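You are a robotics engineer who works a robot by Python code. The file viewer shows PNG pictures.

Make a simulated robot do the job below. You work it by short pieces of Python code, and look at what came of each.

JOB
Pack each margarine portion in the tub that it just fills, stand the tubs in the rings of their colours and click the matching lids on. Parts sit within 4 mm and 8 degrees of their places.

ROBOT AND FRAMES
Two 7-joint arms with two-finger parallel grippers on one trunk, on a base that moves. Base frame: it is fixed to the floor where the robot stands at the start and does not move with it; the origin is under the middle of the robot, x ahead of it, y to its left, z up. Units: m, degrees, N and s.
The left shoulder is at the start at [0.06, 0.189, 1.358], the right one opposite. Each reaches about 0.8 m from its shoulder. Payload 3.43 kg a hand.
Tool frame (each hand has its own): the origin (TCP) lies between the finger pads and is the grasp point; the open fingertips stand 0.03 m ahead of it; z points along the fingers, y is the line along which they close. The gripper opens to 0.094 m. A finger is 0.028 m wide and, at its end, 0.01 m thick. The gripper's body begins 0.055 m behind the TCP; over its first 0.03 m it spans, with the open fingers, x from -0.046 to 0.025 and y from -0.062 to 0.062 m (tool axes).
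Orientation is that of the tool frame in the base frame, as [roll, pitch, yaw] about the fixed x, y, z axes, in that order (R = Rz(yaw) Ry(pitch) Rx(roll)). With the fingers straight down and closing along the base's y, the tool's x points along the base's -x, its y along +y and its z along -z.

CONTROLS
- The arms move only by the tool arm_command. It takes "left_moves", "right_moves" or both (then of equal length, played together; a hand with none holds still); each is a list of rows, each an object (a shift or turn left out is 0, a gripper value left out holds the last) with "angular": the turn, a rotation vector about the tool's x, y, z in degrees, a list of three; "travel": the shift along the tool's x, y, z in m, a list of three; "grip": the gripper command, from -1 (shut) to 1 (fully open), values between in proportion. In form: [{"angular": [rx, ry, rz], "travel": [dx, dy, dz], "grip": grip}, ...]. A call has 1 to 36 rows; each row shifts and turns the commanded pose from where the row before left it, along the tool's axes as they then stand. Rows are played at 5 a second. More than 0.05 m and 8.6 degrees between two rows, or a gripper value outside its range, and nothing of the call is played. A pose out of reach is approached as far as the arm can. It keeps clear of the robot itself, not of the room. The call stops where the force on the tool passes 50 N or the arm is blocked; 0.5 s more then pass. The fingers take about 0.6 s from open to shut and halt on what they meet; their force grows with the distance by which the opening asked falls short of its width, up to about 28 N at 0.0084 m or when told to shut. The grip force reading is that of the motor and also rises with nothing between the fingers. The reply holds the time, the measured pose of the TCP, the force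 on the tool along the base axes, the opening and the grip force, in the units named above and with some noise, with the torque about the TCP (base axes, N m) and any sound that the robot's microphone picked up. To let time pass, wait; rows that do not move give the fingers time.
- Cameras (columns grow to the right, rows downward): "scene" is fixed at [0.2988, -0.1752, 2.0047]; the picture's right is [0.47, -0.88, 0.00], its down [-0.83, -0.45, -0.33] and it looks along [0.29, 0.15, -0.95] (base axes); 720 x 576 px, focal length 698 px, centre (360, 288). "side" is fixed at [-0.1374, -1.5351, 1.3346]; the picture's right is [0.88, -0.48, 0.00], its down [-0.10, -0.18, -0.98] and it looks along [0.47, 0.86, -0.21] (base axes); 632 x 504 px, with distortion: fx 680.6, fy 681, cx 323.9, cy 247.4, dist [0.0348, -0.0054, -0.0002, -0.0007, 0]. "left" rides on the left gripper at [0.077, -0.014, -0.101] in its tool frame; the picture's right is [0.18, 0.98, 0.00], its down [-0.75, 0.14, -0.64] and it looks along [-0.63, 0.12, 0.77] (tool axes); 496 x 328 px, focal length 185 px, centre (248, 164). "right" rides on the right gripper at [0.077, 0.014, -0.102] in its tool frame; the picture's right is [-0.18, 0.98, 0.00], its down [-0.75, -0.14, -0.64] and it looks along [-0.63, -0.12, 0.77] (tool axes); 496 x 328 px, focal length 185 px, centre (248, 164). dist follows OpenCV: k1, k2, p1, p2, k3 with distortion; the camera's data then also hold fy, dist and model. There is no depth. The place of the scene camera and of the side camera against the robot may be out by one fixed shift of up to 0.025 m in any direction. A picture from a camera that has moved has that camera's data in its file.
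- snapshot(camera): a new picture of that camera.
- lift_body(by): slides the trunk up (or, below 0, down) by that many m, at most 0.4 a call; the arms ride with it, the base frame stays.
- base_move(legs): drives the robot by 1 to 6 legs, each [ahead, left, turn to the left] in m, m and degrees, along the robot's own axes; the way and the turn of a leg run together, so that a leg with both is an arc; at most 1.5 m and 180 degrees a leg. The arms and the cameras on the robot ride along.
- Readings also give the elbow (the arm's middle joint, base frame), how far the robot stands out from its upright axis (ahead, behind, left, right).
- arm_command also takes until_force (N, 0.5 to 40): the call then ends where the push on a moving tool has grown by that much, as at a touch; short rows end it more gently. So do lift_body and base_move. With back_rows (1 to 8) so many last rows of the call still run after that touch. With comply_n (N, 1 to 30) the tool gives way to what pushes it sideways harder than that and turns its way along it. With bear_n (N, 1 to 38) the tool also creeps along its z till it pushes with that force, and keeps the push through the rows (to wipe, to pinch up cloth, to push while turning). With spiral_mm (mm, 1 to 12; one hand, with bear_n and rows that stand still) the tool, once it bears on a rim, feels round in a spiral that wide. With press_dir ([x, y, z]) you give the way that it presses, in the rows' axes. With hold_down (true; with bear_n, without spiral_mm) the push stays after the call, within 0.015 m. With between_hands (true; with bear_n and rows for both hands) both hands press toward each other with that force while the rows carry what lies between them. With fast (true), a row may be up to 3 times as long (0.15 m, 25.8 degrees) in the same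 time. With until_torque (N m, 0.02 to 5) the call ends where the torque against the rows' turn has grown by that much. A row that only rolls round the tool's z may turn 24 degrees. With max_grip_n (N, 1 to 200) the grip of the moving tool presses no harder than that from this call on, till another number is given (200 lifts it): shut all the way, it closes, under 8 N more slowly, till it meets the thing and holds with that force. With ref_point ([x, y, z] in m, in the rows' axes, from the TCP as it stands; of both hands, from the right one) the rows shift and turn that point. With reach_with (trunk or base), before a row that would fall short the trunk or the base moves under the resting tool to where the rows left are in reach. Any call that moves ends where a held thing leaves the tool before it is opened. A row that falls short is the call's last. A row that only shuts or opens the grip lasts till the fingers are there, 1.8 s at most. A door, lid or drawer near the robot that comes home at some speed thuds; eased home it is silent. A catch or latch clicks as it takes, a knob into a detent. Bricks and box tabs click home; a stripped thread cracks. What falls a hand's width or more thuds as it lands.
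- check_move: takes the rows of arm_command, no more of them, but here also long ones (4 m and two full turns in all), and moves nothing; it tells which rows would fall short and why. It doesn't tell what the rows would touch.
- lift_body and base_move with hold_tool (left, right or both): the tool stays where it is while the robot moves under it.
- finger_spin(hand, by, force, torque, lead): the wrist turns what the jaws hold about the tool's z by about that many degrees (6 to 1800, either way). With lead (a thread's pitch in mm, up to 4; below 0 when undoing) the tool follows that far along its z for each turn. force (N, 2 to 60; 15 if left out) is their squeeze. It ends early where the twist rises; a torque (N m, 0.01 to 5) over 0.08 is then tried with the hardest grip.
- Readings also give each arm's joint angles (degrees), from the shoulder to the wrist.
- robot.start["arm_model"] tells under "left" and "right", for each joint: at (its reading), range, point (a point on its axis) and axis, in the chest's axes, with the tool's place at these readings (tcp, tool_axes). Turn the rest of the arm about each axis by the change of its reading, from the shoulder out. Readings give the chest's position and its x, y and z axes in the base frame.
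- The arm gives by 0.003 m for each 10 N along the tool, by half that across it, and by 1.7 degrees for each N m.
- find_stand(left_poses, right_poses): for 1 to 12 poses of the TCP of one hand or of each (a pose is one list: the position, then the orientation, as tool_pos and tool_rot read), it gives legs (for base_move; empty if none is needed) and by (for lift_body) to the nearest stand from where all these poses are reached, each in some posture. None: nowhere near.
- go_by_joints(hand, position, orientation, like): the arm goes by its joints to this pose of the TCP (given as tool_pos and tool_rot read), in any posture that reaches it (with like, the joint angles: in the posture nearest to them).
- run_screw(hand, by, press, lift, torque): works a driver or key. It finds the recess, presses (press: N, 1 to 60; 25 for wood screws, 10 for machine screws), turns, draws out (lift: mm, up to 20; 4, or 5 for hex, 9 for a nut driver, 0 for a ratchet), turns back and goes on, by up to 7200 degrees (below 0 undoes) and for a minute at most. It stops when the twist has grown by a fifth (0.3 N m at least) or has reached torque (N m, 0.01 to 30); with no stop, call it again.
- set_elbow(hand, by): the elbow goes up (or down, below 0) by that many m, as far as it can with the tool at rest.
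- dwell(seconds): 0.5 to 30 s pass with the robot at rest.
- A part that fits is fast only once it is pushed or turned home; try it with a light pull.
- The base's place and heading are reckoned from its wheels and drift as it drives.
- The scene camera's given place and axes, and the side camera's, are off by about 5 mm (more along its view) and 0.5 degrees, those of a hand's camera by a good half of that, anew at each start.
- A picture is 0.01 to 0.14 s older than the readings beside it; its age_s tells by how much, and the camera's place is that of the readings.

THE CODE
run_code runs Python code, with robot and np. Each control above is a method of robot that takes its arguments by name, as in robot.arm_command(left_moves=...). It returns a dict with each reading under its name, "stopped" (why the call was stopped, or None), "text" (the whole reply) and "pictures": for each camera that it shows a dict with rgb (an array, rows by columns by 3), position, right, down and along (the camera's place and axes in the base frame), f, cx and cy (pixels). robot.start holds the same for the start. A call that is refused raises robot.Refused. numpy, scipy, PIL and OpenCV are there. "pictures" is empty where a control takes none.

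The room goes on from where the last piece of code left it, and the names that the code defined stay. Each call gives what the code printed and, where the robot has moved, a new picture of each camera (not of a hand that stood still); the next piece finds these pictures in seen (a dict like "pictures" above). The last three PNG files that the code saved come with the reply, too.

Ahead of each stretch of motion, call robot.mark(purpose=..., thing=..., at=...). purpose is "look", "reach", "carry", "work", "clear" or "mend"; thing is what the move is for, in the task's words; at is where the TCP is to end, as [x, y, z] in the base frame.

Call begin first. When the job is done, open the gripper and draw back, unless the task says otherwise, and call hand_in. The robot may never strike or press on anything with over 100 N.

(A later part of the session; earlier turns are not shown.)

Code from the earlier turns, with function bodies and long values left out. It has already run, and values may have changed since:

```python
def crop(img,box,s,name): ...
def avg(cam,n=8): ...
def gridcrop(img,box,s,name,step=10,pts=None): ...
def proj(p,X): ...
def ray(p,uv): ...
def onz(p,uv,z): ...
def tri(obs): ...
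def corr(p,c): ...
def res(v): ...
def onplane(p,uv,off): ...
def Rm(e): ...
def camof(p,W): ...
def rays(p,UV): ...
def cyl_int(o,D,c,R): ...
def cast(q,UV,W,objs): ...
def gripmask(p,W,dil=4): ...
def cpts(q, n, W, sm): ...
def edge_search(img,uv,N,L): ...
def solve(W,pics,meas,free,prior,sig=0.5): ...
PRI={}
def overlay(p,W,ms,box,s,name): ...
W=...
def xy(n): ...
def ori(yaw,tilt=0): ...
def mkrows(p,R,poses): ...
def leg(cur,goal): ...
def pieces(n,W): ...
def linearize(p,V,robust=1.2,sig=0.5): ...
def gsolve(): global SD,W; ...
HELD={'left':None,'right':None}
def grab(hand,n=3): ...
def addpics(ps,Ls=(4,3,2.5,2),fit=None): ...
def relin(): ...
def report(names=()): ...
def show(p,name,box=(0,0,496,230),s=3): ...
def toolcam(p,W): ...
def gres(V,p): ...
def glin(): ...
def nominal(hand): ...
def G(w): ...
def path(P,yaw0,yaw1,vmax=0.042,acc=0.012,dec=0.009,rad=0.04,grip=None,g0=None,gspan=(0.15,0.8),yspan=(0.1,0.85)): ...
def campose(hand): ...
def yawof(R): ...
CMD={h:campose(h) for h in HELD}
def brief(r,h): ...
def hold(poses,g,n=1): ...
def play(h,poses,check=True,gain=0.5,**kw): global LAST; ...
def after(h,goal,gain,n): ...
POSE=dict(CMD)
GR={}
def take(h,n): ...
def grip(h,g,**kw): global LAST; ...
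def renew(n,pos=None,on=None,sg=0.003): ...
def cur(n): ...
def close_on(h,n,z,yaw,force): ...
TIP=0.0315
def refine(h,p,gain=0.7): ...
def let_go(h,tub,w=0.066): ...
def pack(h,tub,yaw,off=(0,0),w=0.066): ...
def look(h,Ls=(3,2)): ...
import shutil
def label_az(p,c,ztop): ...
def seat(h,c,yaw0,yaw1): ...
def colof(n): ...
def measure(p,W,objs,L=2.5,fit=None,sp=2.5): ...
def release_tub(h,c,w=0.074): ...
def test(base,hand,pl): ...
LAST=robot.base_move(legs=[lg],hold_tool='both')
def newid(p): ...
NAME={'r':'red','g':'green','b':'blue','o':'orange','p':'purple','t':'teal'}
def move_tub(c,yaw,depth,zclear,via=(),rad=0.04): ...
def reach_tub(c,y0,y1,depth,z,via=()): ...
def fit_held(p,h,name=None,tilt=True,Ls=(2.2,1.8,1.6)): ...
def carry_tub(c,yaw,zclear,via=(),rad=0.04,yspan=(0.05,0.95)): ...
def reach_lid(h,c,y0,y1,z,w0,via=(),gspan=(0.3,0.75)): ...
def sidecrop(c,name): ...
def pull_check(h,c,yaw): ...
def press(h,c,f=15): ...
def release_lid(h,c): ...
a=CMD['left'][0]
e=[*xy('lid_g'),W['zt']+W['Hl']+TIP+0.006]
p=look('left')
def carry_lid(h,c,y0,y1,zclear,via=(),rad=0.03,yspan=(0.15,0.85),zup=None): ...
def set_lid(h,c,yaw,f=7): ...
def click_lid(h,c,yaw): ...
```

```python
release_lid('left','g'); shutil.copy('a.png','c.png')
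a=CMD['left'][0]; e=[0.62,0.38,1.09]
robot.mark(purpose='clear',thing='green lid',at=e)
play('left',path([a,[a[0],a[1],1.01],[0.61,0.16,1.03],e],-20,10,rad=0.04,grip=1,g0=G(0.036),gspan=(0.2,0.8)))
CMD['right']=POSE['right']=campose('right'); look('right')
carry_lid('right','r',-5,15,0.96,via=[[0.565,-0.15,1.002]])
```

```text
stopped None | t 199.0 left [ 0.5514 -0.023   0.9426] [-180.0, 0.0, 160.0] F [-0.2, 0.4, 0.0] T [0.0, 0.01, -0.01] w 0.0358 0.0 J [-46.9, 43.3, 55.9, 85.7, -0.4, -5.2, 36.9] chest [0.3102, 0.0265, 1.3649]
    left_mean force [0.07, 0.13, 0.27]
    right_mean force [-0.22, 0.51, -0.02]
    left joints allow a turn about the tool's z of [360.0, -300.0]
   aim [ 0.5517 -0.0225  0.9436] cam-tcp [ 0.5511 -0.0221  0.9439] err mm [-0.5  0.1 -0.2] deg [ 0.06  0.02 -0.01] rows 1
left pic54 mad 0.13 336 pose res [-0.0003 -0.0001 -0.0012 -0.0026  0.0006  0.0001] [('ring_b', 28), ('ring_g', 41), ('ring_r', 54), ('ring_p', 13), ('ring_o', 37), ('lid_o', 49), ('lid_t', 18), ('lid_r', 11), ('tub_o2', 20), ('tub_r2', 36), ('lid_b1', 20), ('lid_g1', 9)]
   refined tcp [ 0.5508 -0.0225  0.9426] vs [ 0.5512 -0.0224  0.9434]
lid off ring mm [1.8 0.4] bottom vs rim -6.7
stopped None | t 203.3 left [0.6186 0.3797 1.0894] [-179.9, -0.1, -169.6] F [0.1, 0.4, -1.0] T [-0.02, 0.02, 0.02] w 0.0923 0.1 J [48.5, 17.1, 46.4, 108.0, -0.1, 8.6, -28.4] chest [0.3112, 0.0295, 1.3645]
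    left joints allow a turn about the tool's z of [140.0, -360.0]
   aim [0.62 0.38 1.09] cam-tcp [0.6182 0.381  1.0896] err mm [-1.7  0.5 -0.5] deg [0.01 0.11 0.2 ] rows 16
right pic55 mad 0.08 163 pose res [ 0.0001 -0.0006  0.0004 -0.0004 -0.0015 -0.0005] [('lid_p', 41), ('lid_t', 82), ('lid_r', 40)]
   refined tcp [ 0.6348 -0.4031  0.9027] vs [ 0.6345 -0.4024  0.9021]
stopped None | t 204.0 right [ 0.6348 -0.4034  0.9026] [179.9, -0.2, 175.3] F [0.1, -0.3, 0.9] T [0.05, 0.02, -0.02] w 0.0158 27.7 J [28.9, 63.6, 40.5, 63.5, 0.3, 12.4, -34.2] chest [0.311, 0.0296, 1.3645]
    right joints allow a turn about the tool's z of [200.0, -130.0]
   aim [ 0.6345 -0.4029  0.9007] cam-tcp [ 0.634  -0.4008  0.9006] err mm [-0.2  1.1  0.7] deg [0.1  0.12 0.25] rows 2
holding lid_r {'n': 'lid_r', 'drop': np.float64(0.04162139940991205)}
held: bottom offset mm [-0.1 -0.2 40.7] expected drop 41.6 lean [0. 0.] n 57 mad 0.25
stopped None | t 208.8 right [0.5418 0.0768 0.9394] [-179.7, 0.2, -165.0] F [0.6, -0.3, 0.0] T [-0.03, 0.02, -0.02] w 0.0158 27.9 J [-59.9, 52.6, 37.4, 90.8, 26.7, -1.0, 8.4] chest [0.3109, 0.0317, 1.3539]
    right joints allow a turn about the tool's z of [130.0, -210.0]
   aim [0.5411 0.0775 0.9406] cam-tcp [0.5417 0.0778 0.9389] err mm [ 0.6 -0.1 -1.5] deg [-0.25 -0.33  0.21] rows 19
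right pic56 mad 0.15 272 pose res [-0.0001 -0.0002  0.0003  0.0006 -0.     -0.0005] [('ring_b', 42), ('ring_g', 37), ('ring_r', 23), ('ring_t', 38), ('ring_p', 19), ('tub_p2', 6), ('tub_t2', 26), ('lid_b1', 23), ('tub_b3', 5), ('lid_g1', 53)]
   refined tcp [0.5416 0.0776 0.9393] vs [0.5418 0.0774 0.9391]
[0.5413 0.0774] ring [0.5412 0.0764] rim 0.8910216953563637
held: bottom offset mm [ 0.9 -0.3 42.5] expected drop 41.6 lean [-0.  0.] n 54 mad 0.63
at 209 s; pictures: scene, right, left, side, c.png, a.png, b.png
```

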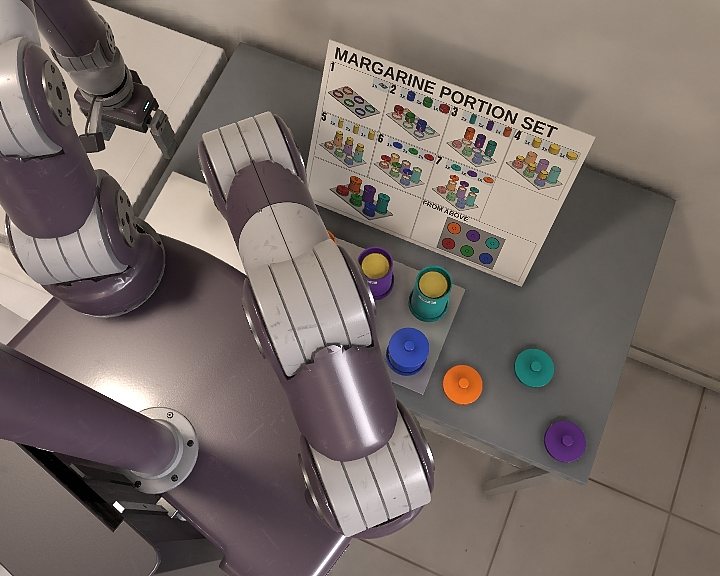

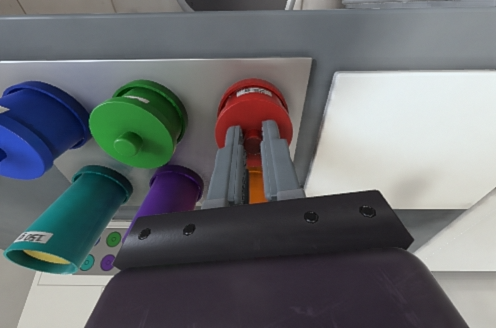

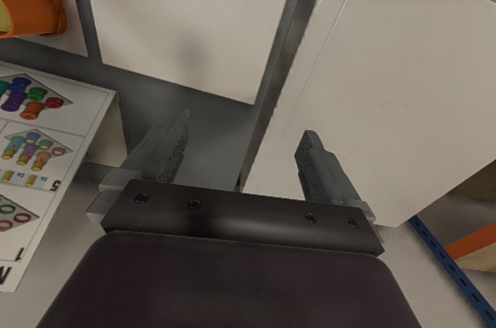

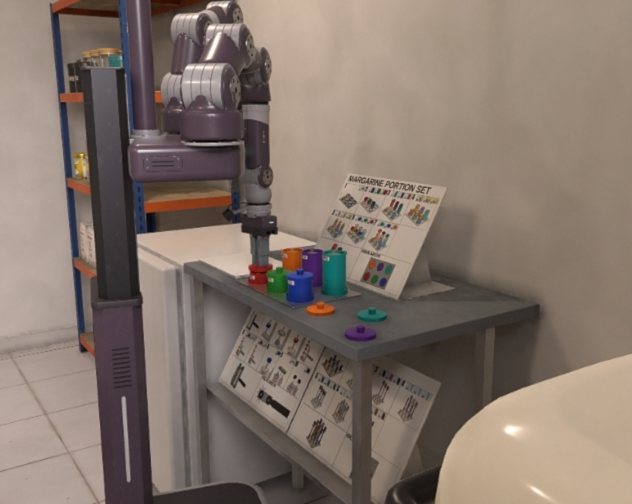

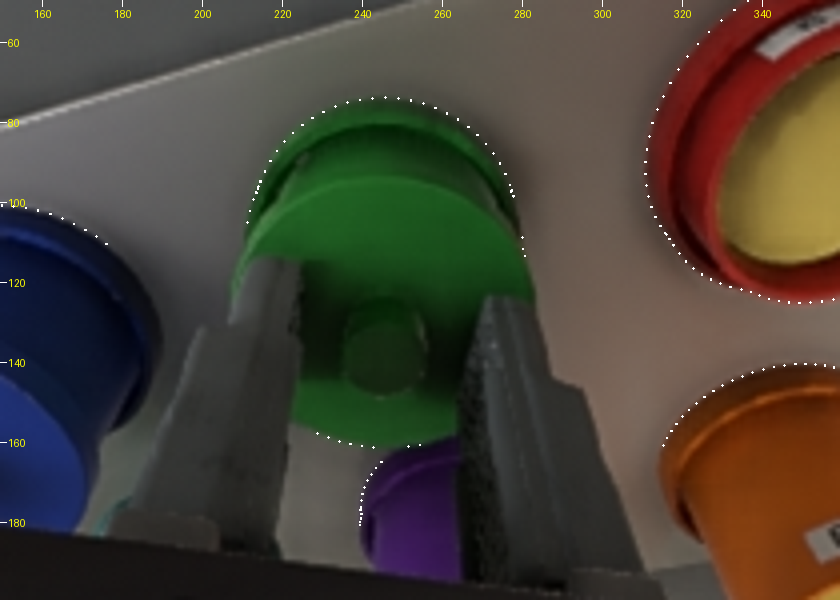

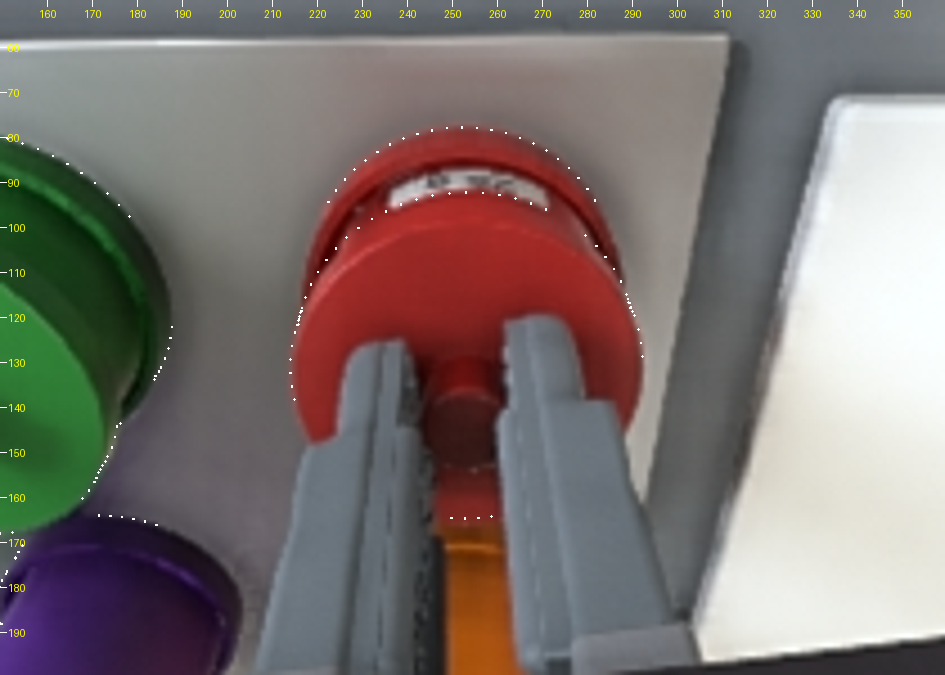

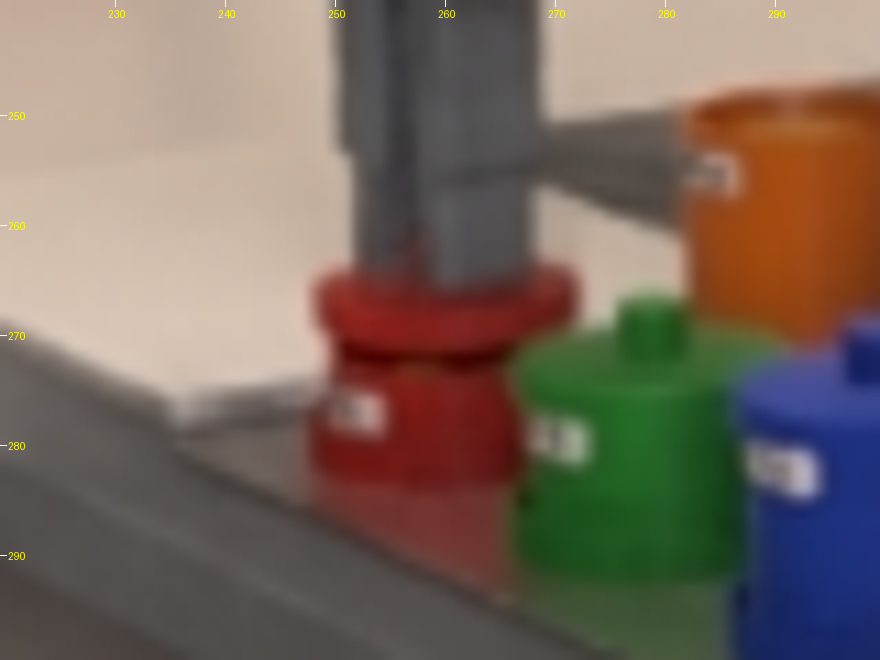

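```python
print(click_lid('right','r',15))
```

```text
stopped stopped in row 7 (right hand): the force on the tool changed by as much as was asked; the commanded pose now lies on the row's line, as far along as the tool got | t 210.7 right [0.5409 0.0769 0.9258] [180.0, 0.2, -164.9] F [1.9, -0.8, 2.2] T [-0.03, -0.05, 0.03] w 0.0158 27.9 J [-59.7, 51.9, 43.4, 84.6, 25.9, -0.2, 9.0] chest [0.311, 0.0314, 1.3539]
    right joints allow a turn about the tool's z of [300.0, -360.0]
    heard snap
    stopped in row 7 (right hand) the force on the tool changed by as much as was asked; the commanded pose now lies on the row's line, as far along as the tool got
   aim [0.5412 0.0775 0.9215] cam-tcp [0.5418 0.0771 0.9263] err mm [ 0.3 -0.5  4.7] deg [ 0.11 -0.14  0.08] rows 7
lid bottom vs rim mm -6.346133716249369
right pic57 mad 0.12 229 pose res [-0.0002 -0.0002  0.0003  0.0002 -0.0007  0.0004] [('ring_b', 34), ('ring_g', 37), ('ring_r', 12), ('ring_t', 27), ('ring_p', 19), ('tub_t2', 19), ('lid_b1', 19), ('tub_b3', 6), ('lid_g1', 56)]
   refined tcp [0.5417 0.077  0.9267] vs [0.5415 0.077  0.9261]
stopped None | t 211.6 right [0.5408 0.077  0.9313] [179.9, 0.1, -164.9] F [-0.1, -0.7, -1.5] T [-0.01, -0.01, 0.02] w 0.0158 27.7 J [-59.6, 51.1, 43.5, 85.1, 25.9, 0.0, 8.9] chest [0.3109, 0.0316, 1.3539]
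    left_mean force [0.09, 0.22, 0.23]
    right_mean force [-0.41, -0.04, -0.67]
    right joints allow a turn about the tool's z of [300.0, -360.0]
   aim [0.5416 0.077  0.9305] cam-tcp [0.5414 0.0772 0.931 ] err mm [-0.5  0.2  0.6] deg [ 0.01 -0.02  0.01] rows 4
stopped stopped in row 5 (right hand): the force on the tool changed by as much as was asked; the commanded pose now lies on the row's line, as far along as the tool got | t 213.1 right [0.5401 0.0779 0.9257] [179.9, 0.2, -164.9] F [0.9, -1.7, 2.1] T [-0.03, -0.06, -0.01] w 0.0158 28.3 J [-59.7, 51.6, 43.8, 84.4, 25.9, -0.2, 9.0] chest [0.3111, 0.0313, 1.3538]
    right joints allow a turn about the tool's z of [300.0, -360.0]
    stopped in row 5 (right hand) the force on the tool changed by as much as was asked; the commanded pose now lies on the row's line, as far along as the tool got
   aim [0.5415 0.077  0.9167] cam-tcp [0.5416 0.0766 0.9276] err mm [-0.5  0.1 10.1] deg [ 0.01 -0.01 -0.03] rows 7
lid bottom vs rim mm -5.660769655866371
True
at 213 s; pictures: scene, right, side, c.png, b.png
```

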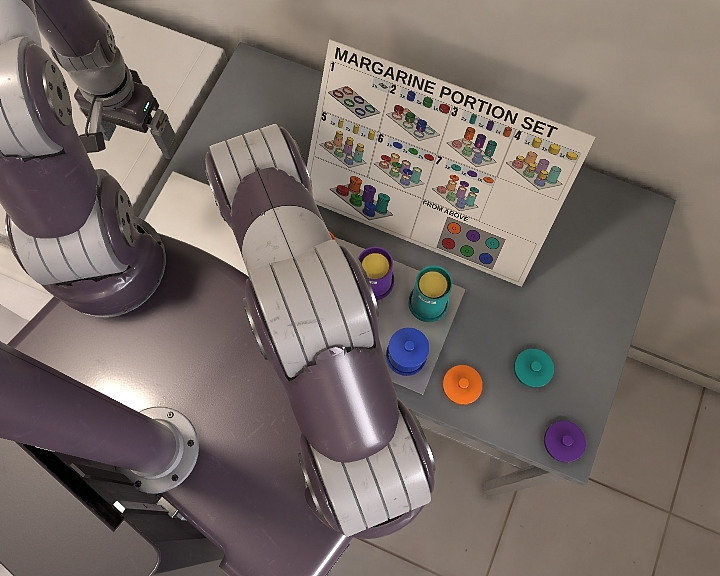

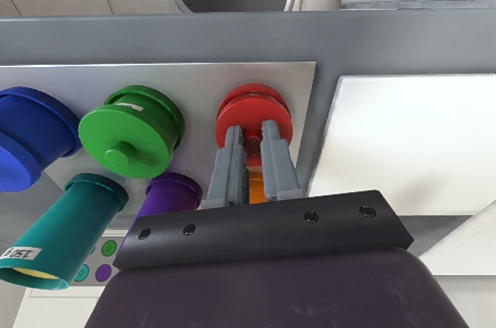

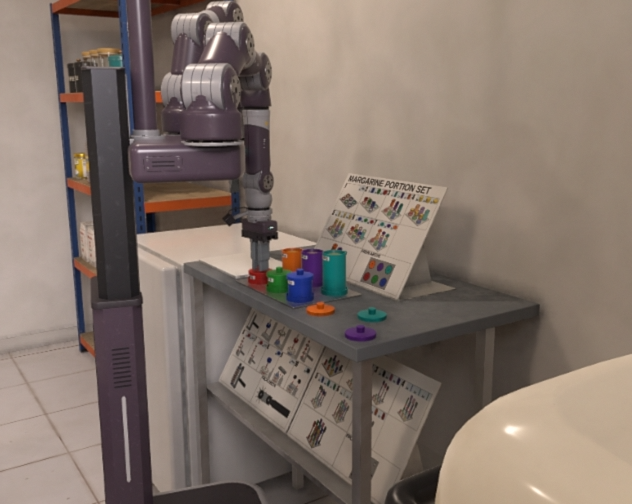

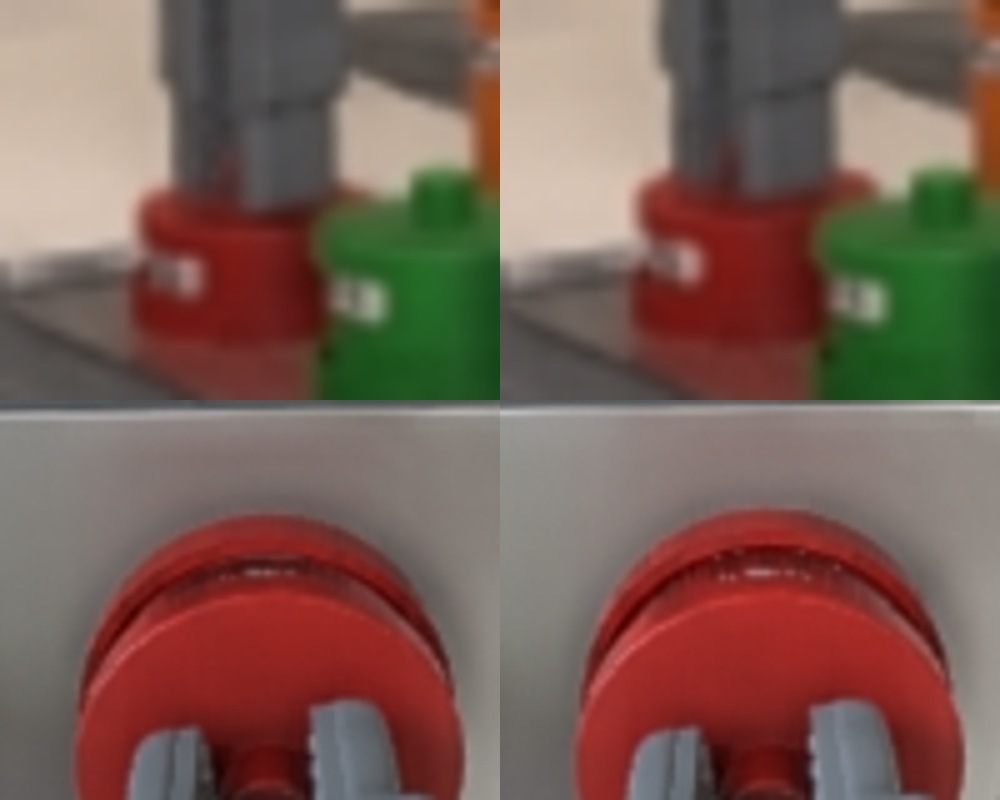

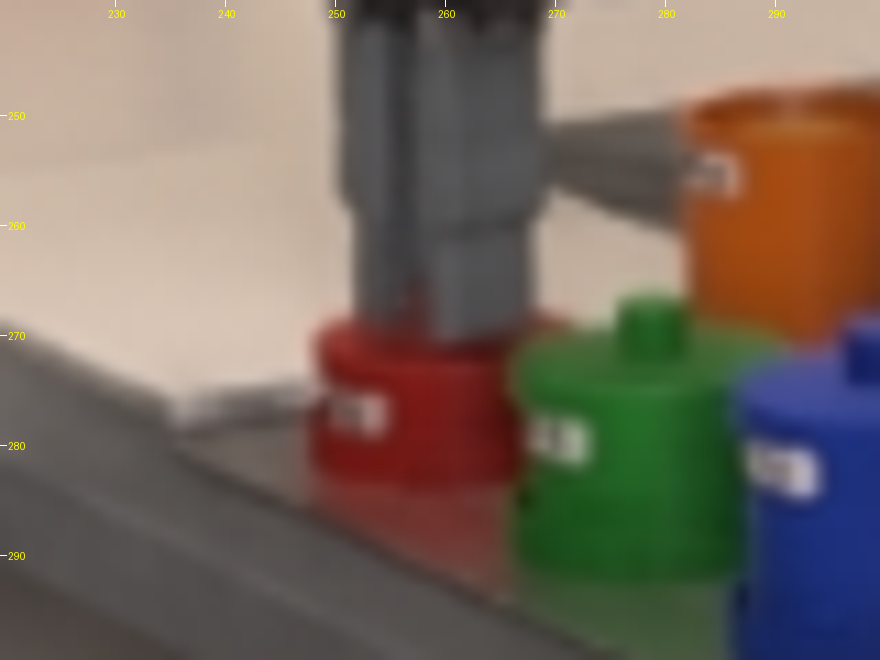

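```python
release_lid('right','r')
reach_lid('right','t',15,0,1.0,0.036,via=[[0.57,-0.16,1.0]])
carry_lid('right','t',0,5,0.988)
assert np.linalg.norm(POSE['right'][0][:2]-xy(cur('tub_t')))<0.004
print(click_lid('right','t',5))
```

```text
stopped None | t 213.7 right [0.5399 0.0782 0.9269] [180.0, 0.2, -164.9] F [0.0, -0.4, -0.1] T [0.0, -0.02, 0.01] w 0.0361 0.0 J [-59.7, 52.0, 43.4, 84.5, 25.9, -0.2, 9.1] chest [0.3109, 0.0318, 1.3539]
    left_mean force [-0.36, -0.18, 0.36]
    right_mean force [0.16, -0.54, 0.6]
    right joints allow a turn about the tool's z of [300.0, -360.0]
   aim [0.541  0.0771 0.9268] cam-tcp [0.5406 0.0788 0.926 ] err mm [-0.7  1.5 -0.5] deg [-0.04 -0.03  0.1 ] rows 1
right pic58 mad 0.12 287 pose res [ 0.0006 -0.0014  0.0001 -0.0001  0.0001 -0.0008] [('ring_b', 34), ('ring_g', 35), ('ring_r', 39), ('ring_t', 34), ('ring_p', 18), ('ring_o', 15), ('tub_t2', 19), ('lid_b1', 19), ('tub_b3', 6), ('lid_g1', 58), ('lid_r1', 10)]
   refined tcp [0.5411 0.0774 0.9261] vs [0.5403 0.0786 0.9264]
lid off ring mm [-0.1  0.4] bottom vs rim -5.0
stopped None | t 218.5 right [ 0.6394 -0.3198  0.9025] [-179.9, -0.4, 179.8] F [-0.2, -0.4, -0.4] T [-0.01, 0.01, -0.01] w 0.0361 0.0 J [17.2, 54.7, 50.5, 68.2, -2.0, 6.7, -24.7] chest [0.3131, 0.0302, 1.3568]
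    right joints allow a turn about the tool's z of [200.0, -310.0]
   aim [ 0.6411 -0.3181  0.9029] cam-tcp [ 0.6398 -0.3208  0.9042] err mm [-1.4 -2.3  0.6] deg [-0.08  0.28 -0.19] rows 17
right pic59 mad 0.12 145 pose res [-0.0005  0.0007 -0.0008 -0.      0.0006 -0.    ] [('ring_t', 27), ('lid_o', 32), ('lid_p', 52), ('lid_t', 34)]
   refined tcp [ 0.6393 -0.3201  0.9033] vs [ 0.6397 -0.3204  0.9035]
[ 0.6411 -0.3181]
stopped None | t 219.2 right [ 0.641  -0.3171  0.9021] [179.9, 0.0, 179.8] F [-0.1, -0.1, -0.3] T [-0.01, 0.0, -0.03] w 0.0159 28.5 J [17.0, 55.3, 50.3, 68.0, 1.2, 6.3, -27.6] chest [0.3132, 0.0302, 1.3568]
    right joints allow a turn about the tool's z of [360.0, -310.0]
   aim [ 0.6411 -0.3181  0.9003] cam-tcp [ 0.6404 -0.3177  0.9018] err mm [-0.5  0.6  1.6] deg [ 0.13 -0.04 -0.31] rows 2
holding lid_t {'n': 'lid_t', 'drop': np.float64(0.04252625924713904)}
held: bottom offset mm [-0.6 -0.2 40.9] expected drop 42.5 lean [ 0. -0.] n 55 mad 0.39
stopped None | t 222.0 right [ 0.6584 -0.1105  1.0166] [-179.7, 0.0, -175.4] F [-0.6, 0.3, -0.6] T [0.0, 0.0, 0.01] w 0.0159 27.8 J [-19.4, 30.7, 51.2, 88.1, -1.3, 10.0, 6.3] chest [0.3113, 0.0307, 1.3567]
    right joints allow a turn about the tool's z of [160.0, -170.0]
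   aim [ 0.6588 -0.1129  1.0169] cam-tcp [ 0.659  -0.1115  1.0158] err mm [-0.   1.8 -0.8] deg [-0.24 -0.07 -0.3 ] rows 12
right pic60 mad 0.21 313 pose res [-0.0003  0.0004 -0.0006 -0.0012  0.0011 -0.0002] [('ring_g', 12), ('ring_t', 46), ('ring_p', 53), ('ring_o', 39), ('lid_o', 39), ('lid_p', 16), ('tub_o2', 32), ('tub_p2', 50), ('lid_b1', 26)]
   refined tcp [ 0.6586 -0.1112  1.0152] vs [ 0.6587 -0.1111  1.0161]
[ 0.6595 -0.113 ] ring [ 0.6587 -0.1134] rim 0.9664175272111036
held: bottom offset mm [-0.1 -0.2 41.5] expected drop 42.5 lean [-0.  0.] n 53 mad 0.41
stopped stopped in row 7 (right hand): the force on the tool changed by as much as was asked; the commanded pose now lies on the row's line, as far along as the tool got | t 224.2 right [ 0.6598 -0.1129  1.0022] [-179.7, -0.1, -174.7] F [-0.2, -0.8, -0.5] T [-0.02, 0.0, -0.05] w 0.0159 28.1 J [-19.3, 33.3, 51.4, 86.2, -1.9, 9.1, 6.3] chest [0.3111, 0.0308, 1.3567]
    right joints allow a turn about the tool's z of [170.0, -170.0]
    heard snap
    stopped in row 7 (right hand) the force on the tool changed by as much as was asked; the commanded pose now lies on the row's line, as far along as the tool got
   aim [ 0.6588 -0.1129  0.998 ] cam-tcp [ 0.6587 -0.1122  1.0029] err mm [0.3 0.4 4.6] deg [-0.33  0.06  0.14] rows 7
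lid bottom vs rim mm -6.362791623461206
right pic61 mad 0.2 297 pose res [ 0.0007 -0.0004 -0.0012  0.0008  0.0005  0.0017] [('ring_g', 14), ('ring_t', 46), ('ring_p', 52), ('ring_o', 37), ('lid_o', 38), ('tub_o2', 27), ('tub_p2', 56), ('lid_b1', 27)]
   refined tcp [ 0.6593 -0.1124  1.0017] vs [ 0.6591 -0.1125  1.0026]
stopped None | t 225.0 right [ 0.6588 -0.1128  1.0059] [-179.7, 0.0, -174.7] F [0.4, -0.1, -1.9] T [0.03, 0.0, -0.01] w 0.016 28.1 J [-19.2, 32.6, 51.4, 86.7, -1.7, 9.2, 6.0] chest [0.3111, 0.0309, 1.3567]
    left_mean force [-0.36, -0.03, 0.23]
    right_mean force [-0.39, -0.19, -1.96]
    right joints allow a turn about the tool's z of [170.0, -170.0]
   aim [ 0.6592 -0.1124  1.0059] cam-tcp [ 0.6576 -0.1131  1.0061] err mm [-1.2 -0.6  0.1] deg [ 0.02 -0.05  0.1 ] rows 4
stopped stopped in row 5 (right hand): the force on the tool changed by as much as was asked; the commanded pose now lies on the row's line, as far along as the tool got | t 226.6 right [ 0.6595 -0.1132  1.0024] [-179.8, -0.1, -174.7] F [-1.5, -0.9, 2.8] T [-0.07, 0.03, 0.03] w 0.016 27.9 J [-19.2, 33.6, 51.1, 86.3, -1.1, 9.1, 5.4] chest [0.3102, 0.0311, 1.3557]
    right joints allow a turn about the tool's z of [170.0, -170.0]
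    stopped in row 5 (right hand) the force on the tool changed by as much as was asked; the commanded pose now lies on the row's line, as far along as the tool got
   aim [ 0.6589 -0.1126  0.992 ] cam-tcp [ 0.6593 -0.1126  1.0024] err mm [ 0.5 -0.2 10.4] deg [0.08 0.08 0.07] rows 7
lid bottom vs rim mm -6.592633046129226
True
at 227 s; pictures: scene, right, side, a.png, c.png, b.png
```

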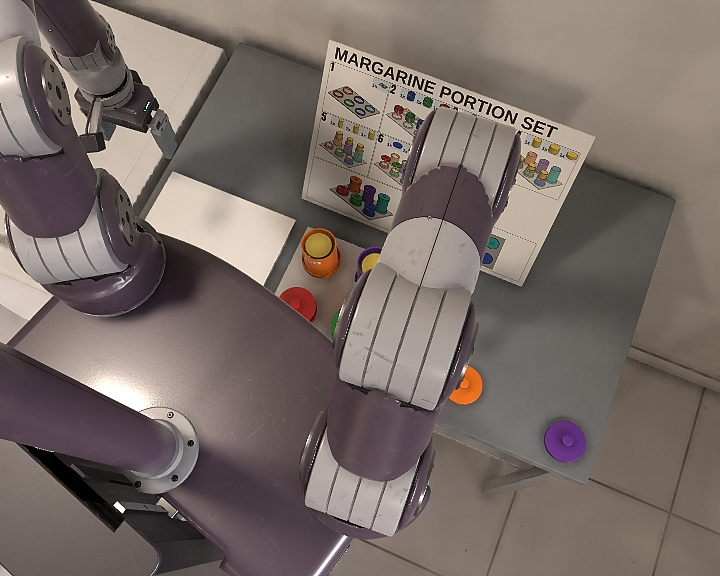

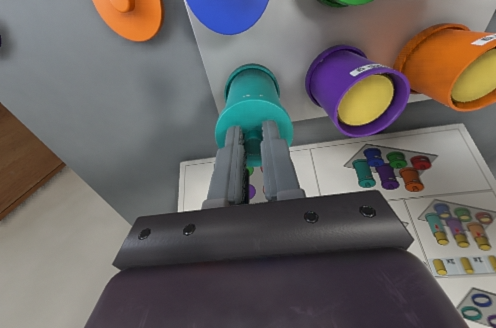

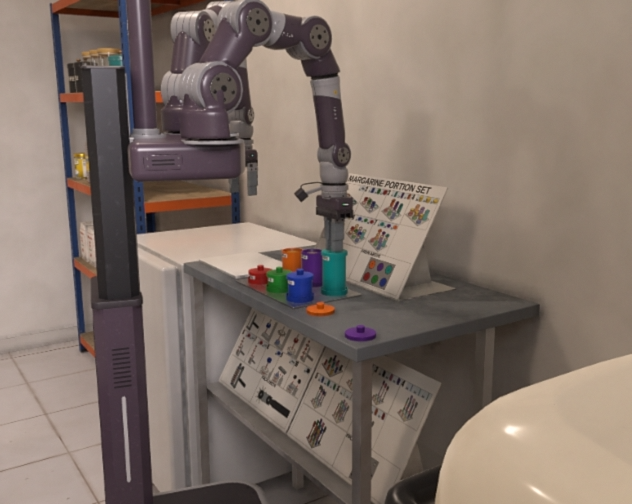

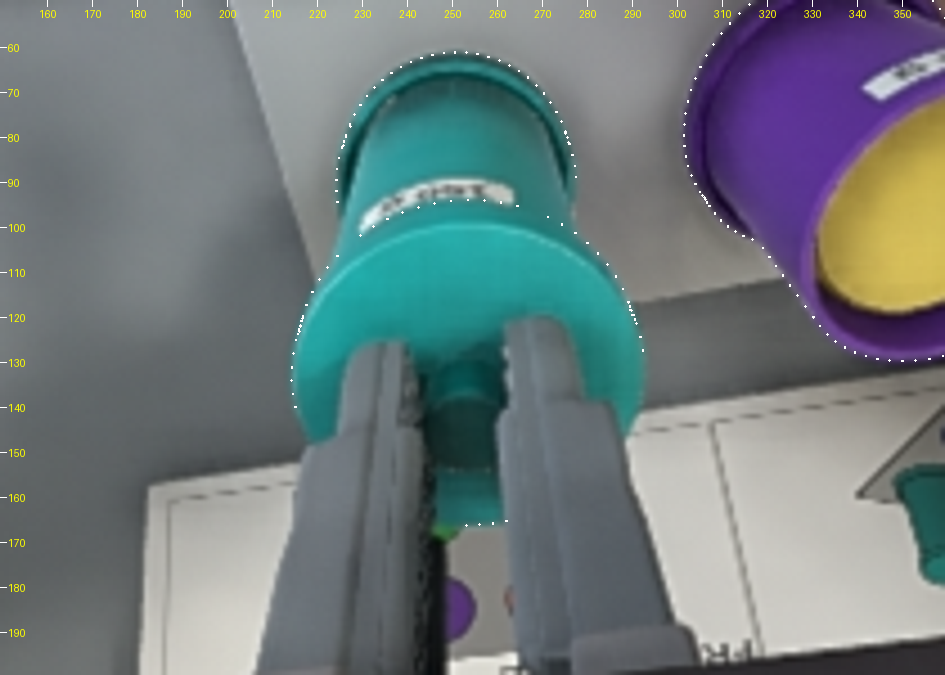

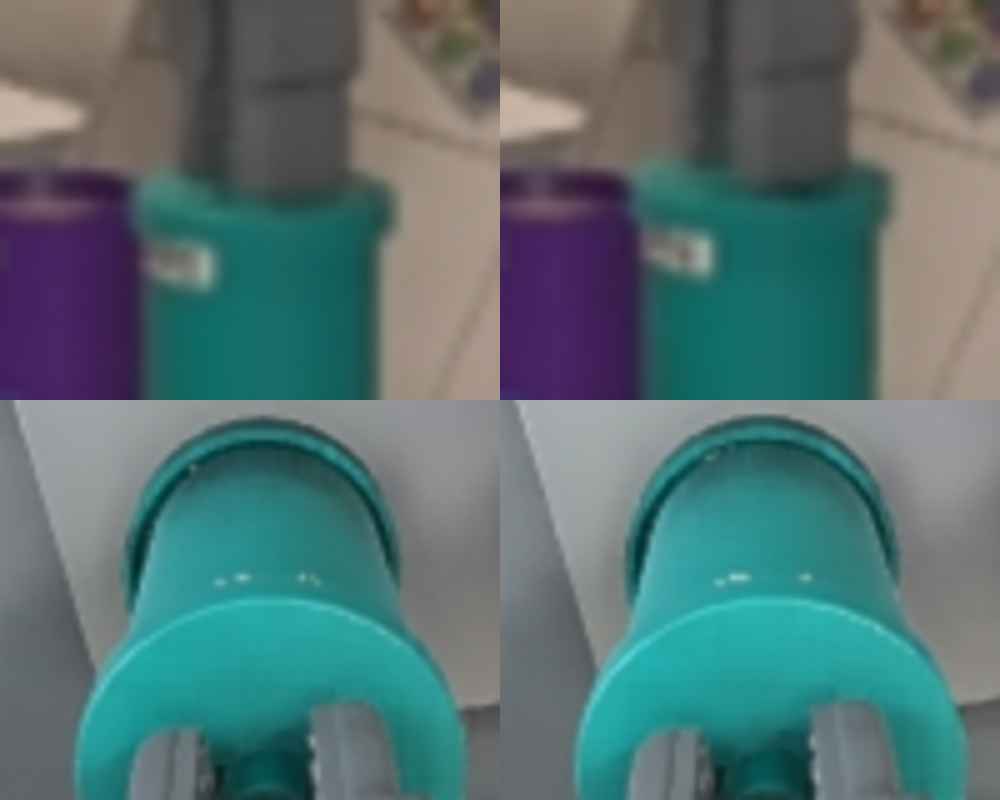

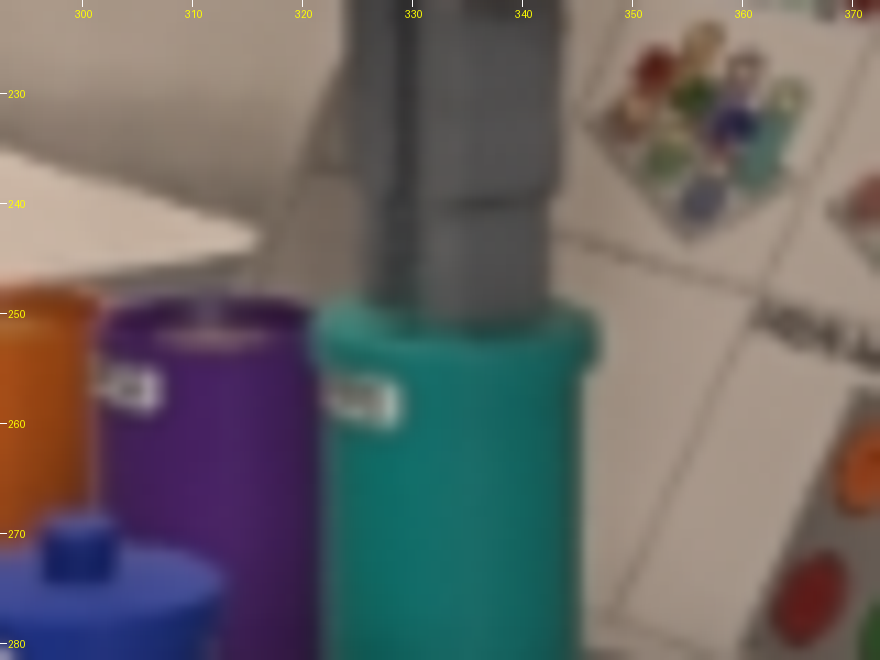

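```python
release_lid('right','t')
reach_lid('right','p',5,-10,1.042,0.036,via=[[0.63,-0.195,1.035]])
carry_lid('right','p',-10,10,1.0)
assert np.linalg.norm(POSE['right'][0][:2]-xy(cur('tub_p')))<0.004
print(click_lid('right','p',10))
```

```text
stopped None | t 227.7 right [ 0.6591 -0.1127  1.0016] [-179.7, -0.2, -174.7] F [-0.3, -0.3, -0.5] T [-0.02, 0.02, 0.0] w 0.0358 0.0 J [-19.1, 33.6, 51.1, 86.2, -1.3, 9.2, 5.5] chest [0.3107, 0.0315, 1.3569]
    left_mean force [-0.05, -0.07, 0.1]
    right_mean force [-0.13, 0.05, 0.64]
    right joints allow a turn about the tool's z of [170.0, -170.0]
   aim [ 0.6594 -0.1129  1.0024] cam-tcp [ 0.6603 -0.1124  1.0018] err mm [ 0.4  0.3 -0.6] deg [0.09 0.01 0.05] rows 1
right pic62 mad 0.21 319 pose res [-0.0004 -0.0005 -0.0008 -0.0007  0.0005 -0.001 ] [('ring_g', 12), ('ring_t', 52), ('ring_p', 53), ('ring_o', 38), ('lid_o', 38), ('tub_o2', 27), ('tub_p2', 56), ('lid_b1', 25), ('lid_t1', 18)]
   refined tcp [ 0.6598 -0.113   1.001 ] vs [ 0.6598 -0.1125  1.0017]
lid off ring mm [1.  0.5] bottom vs rim -6.2
stopped None | t 231.6 right [ 0.5534 -0.4108  0.9028] [179.5, 0.1, 169.9] F [0.9, -0.3, -0.5] T [-0.01, -0.01, -0.02] w 0.0358 0.0 J [39.0, 53.3, 52.8, 69.4, 5.1, 4.7, -43.7] chest [0.3101, 0.0303, 1.3565]
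    right joints allow a turn about the tool's z of [360.0, -130.0]
   aim [ 0.5547 -0.4099  0.9029] cam-tcp [ 0.5545 -0.4096  0.9023] err mm [-0.7 -0.1 -0.4] deg [ 0.38 -0.17  0.03] rows 14
right pic63 mad 0.13 66 pose res [-0.0007  0.      0.0005  0.0002  0.0002 -0.0026] [('lid_o', 30), ('lid_p', 36)]
   refined tcp [ 0.5537 -0.4098  0.9028] vs [ 0.5541 -0.4101  0.9025]
[ 0.5548 -0.41  ]
stopped None | t 232.3 right [ 0.5552 -0.4077  0.9013] [180.0, -0.2, 169.8] F [0.7, 0.9, 1.3] T [-0.04, 0.0, 0.0] w 0.0155 27.8 J [38.5, 53.2, 53.0, 69.2, -0.1, 4.6, -38.0] chest [0.3106, 0.0296, 1.3542]
    right joints allow a turn about the tool's z of [360.0, -290.0]
   aim [ 0.5548 -0.41    0.9004] cam-tcp [ 0.5545 -0.4084  0.9   ] err mm [0.  1.8 0.1] deg [ 0.06  0.11 -0.09] rows 2
holding lid_p {'n': 'lid_p', 'drop': np.float64(0.04105499385299716)}
held: bottom offset mm [-1.  -0.1 40.7] expected drop 41.1 lean [ 0. -0.] n 55 mad 0.35
stopped None | t 236.9 right [ 0.6502 -0.0137  1.0008] [-179.9, 0.1, -170.2] F [0.1, -0.7, -0.5] T [-0.04, -0.01, 0.03] w 0.0155 28.3 J [-35.6, 34.7, 50.6, 81.7, -0.5, 12.8, 16.6] chest [0.3103, 0.0312, 1.3537]
    right joints allow a turn about the tool's z of [150.0, -190.0]
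   aim [ 0.6492 -0.0137  1.0005] cam-tcp [ 0.6516 -0.0139  1.0012] err mm [ 1.9 -0.1  0.6] deg [-0.09 -0.16 -0.13] rows 18
right pic64 mad 0.16 395 pose res [-0.0014  0.0004 -0.0008 -0.0009  0.0011  0.0001] [('ring_b', 25), ('ring_r', 15), ('ring_t', 54), ('ring_p', 36), ('ring_o', 53), ('lid_o', 26), ('tub_o2', 54), ('lid_b1', 27), ('lid_g1', 25), ('lid_r1', 8), ('lid_t1', 61), ('tub_t3', 11)]
   refined tcp [ 0.6501 -0.0135  1.0003] vs [ 0.6511 -0.0138  1.0011]
[ 0.6502 -0.0137] ring [ 0.6497 -0.0139] rim 0.9514411647961498
held: bottom offset mm [-0.8 -0.2 41.2] expected drop 41.1 lean [-0.  0.] n 40 mad 0.33
stopped stopped in row 7 (right hand): the force on the tool changed by as much as was asked; the commanded pose now lies on the row's line, as far along as the tool got | t 238.8 right [ 0.6496 -0.0152  0.9877] [-179.9, 0.0, -170.2] F [0.1, 0.3, 0.5] T [0.05, 0.02, -0.02] w 0.0155 28.4 J [-35.5, 37.2, 50.9, 80.1, -0.3, 11.8, 16.3] chest [0.3104, 0.0312, 1.3536]
    right joints allow a turn about the tool's z of [150.0, -180.0]
    heard snap
    stopped in row 7 (right hand) the force on the tool changed by as much as was asked; the commanded pose now lies on the row's line, as far along as the tool got
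   aim [ 0.6492 -0.0137  0.9815] cam-tcp [ 0.6486 -0.0143  0.9874] err mm [-0.2 -1.   6. ] deg [-0.11 -0.07 -0.18] rows 7
lid bottom vs rim mm -4.993295384811303
right pic65 mad 0.17 401 pose res [ 0.0008 -0.     -0.0004 -0.0008  0.0006  0.0011] [('ring_b', 25), ('ring_r', 15), ('ring_t', 53), ('ring_p', 40), ('ring_o', 53), ('lid_o', 23), ('tub_o2', 56), ('lid_b1', 28), ('lid_g1', 25), ('lid_r1', 8), ('lid_t1', 62), ('tub_t3', 13)]
   refined tcp [ 0.6494 -0.0144  0.9869] vs [ 0.649  -0.0147  0.9875]
stopped None | t 239.7 right [ 0.6495 -0.0148  0.9914] [-179.9, 0.1, -170.2] F [-0.9, 0.3, -1.5] T [-0.03, 0.03, 0.03] w 0.0155 28.5 J [-35.6, 36.5, 50.9, 80.6, -0.6, 11.8, 16.7] chest [0.3104, 0.0311, 1.3537]
    left_mean force [0.04, 0.13, -0.44]
    right_mean force [0.11, 0.07, -2.0]
    right joints allow a turn about the tool's z of [150.0, -180.0]
   aim [ 0.6493 -0.0145  0.9911] cam-tcp [ 0.6474 -0.015   0.9904] err mm [-1.  -0.4 -0.3] deg [-0.04  0.03  0.06] rows 4
stopped stopped in row 6 (right hand): the force on the tool changed by as much as was asked; the commanded pose now lies on the row's line, as far along as the tool got | t 241.3 right [ 0.6479 -0.0156  0.9877] [-179.9, 0.0, -170.2] F [-0.5, -0.1, 0.1] T [-0.01, -0.02, -0.01] w 0.0155 28.6 J [-35.5, 37.2, 50.9, 80.2, -0.4, 11.7, 16.5] chest [0.3104, 0.0312, 1.3536]
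    right joints allow a turn about the tool's z of [150.0, -180.0]
    stopped in row 6 (right hand) the force on the tool changed by as much as was asked; the commanded pose now lies on the row's line, as far along as the tool got
   aim [ 0.649  -0.0146  0.977 ] cam-tcp [ 0.6496 -0.0134  0.9867] err mm [-0.1  0.3 10.1] deg [ 0.06 -0.07  0.02] rows 7
lid bottom vs rim mm -5.422263666687854
True
at 241 s; pictures: scene, right, side, a.png, c.png, b.png
```

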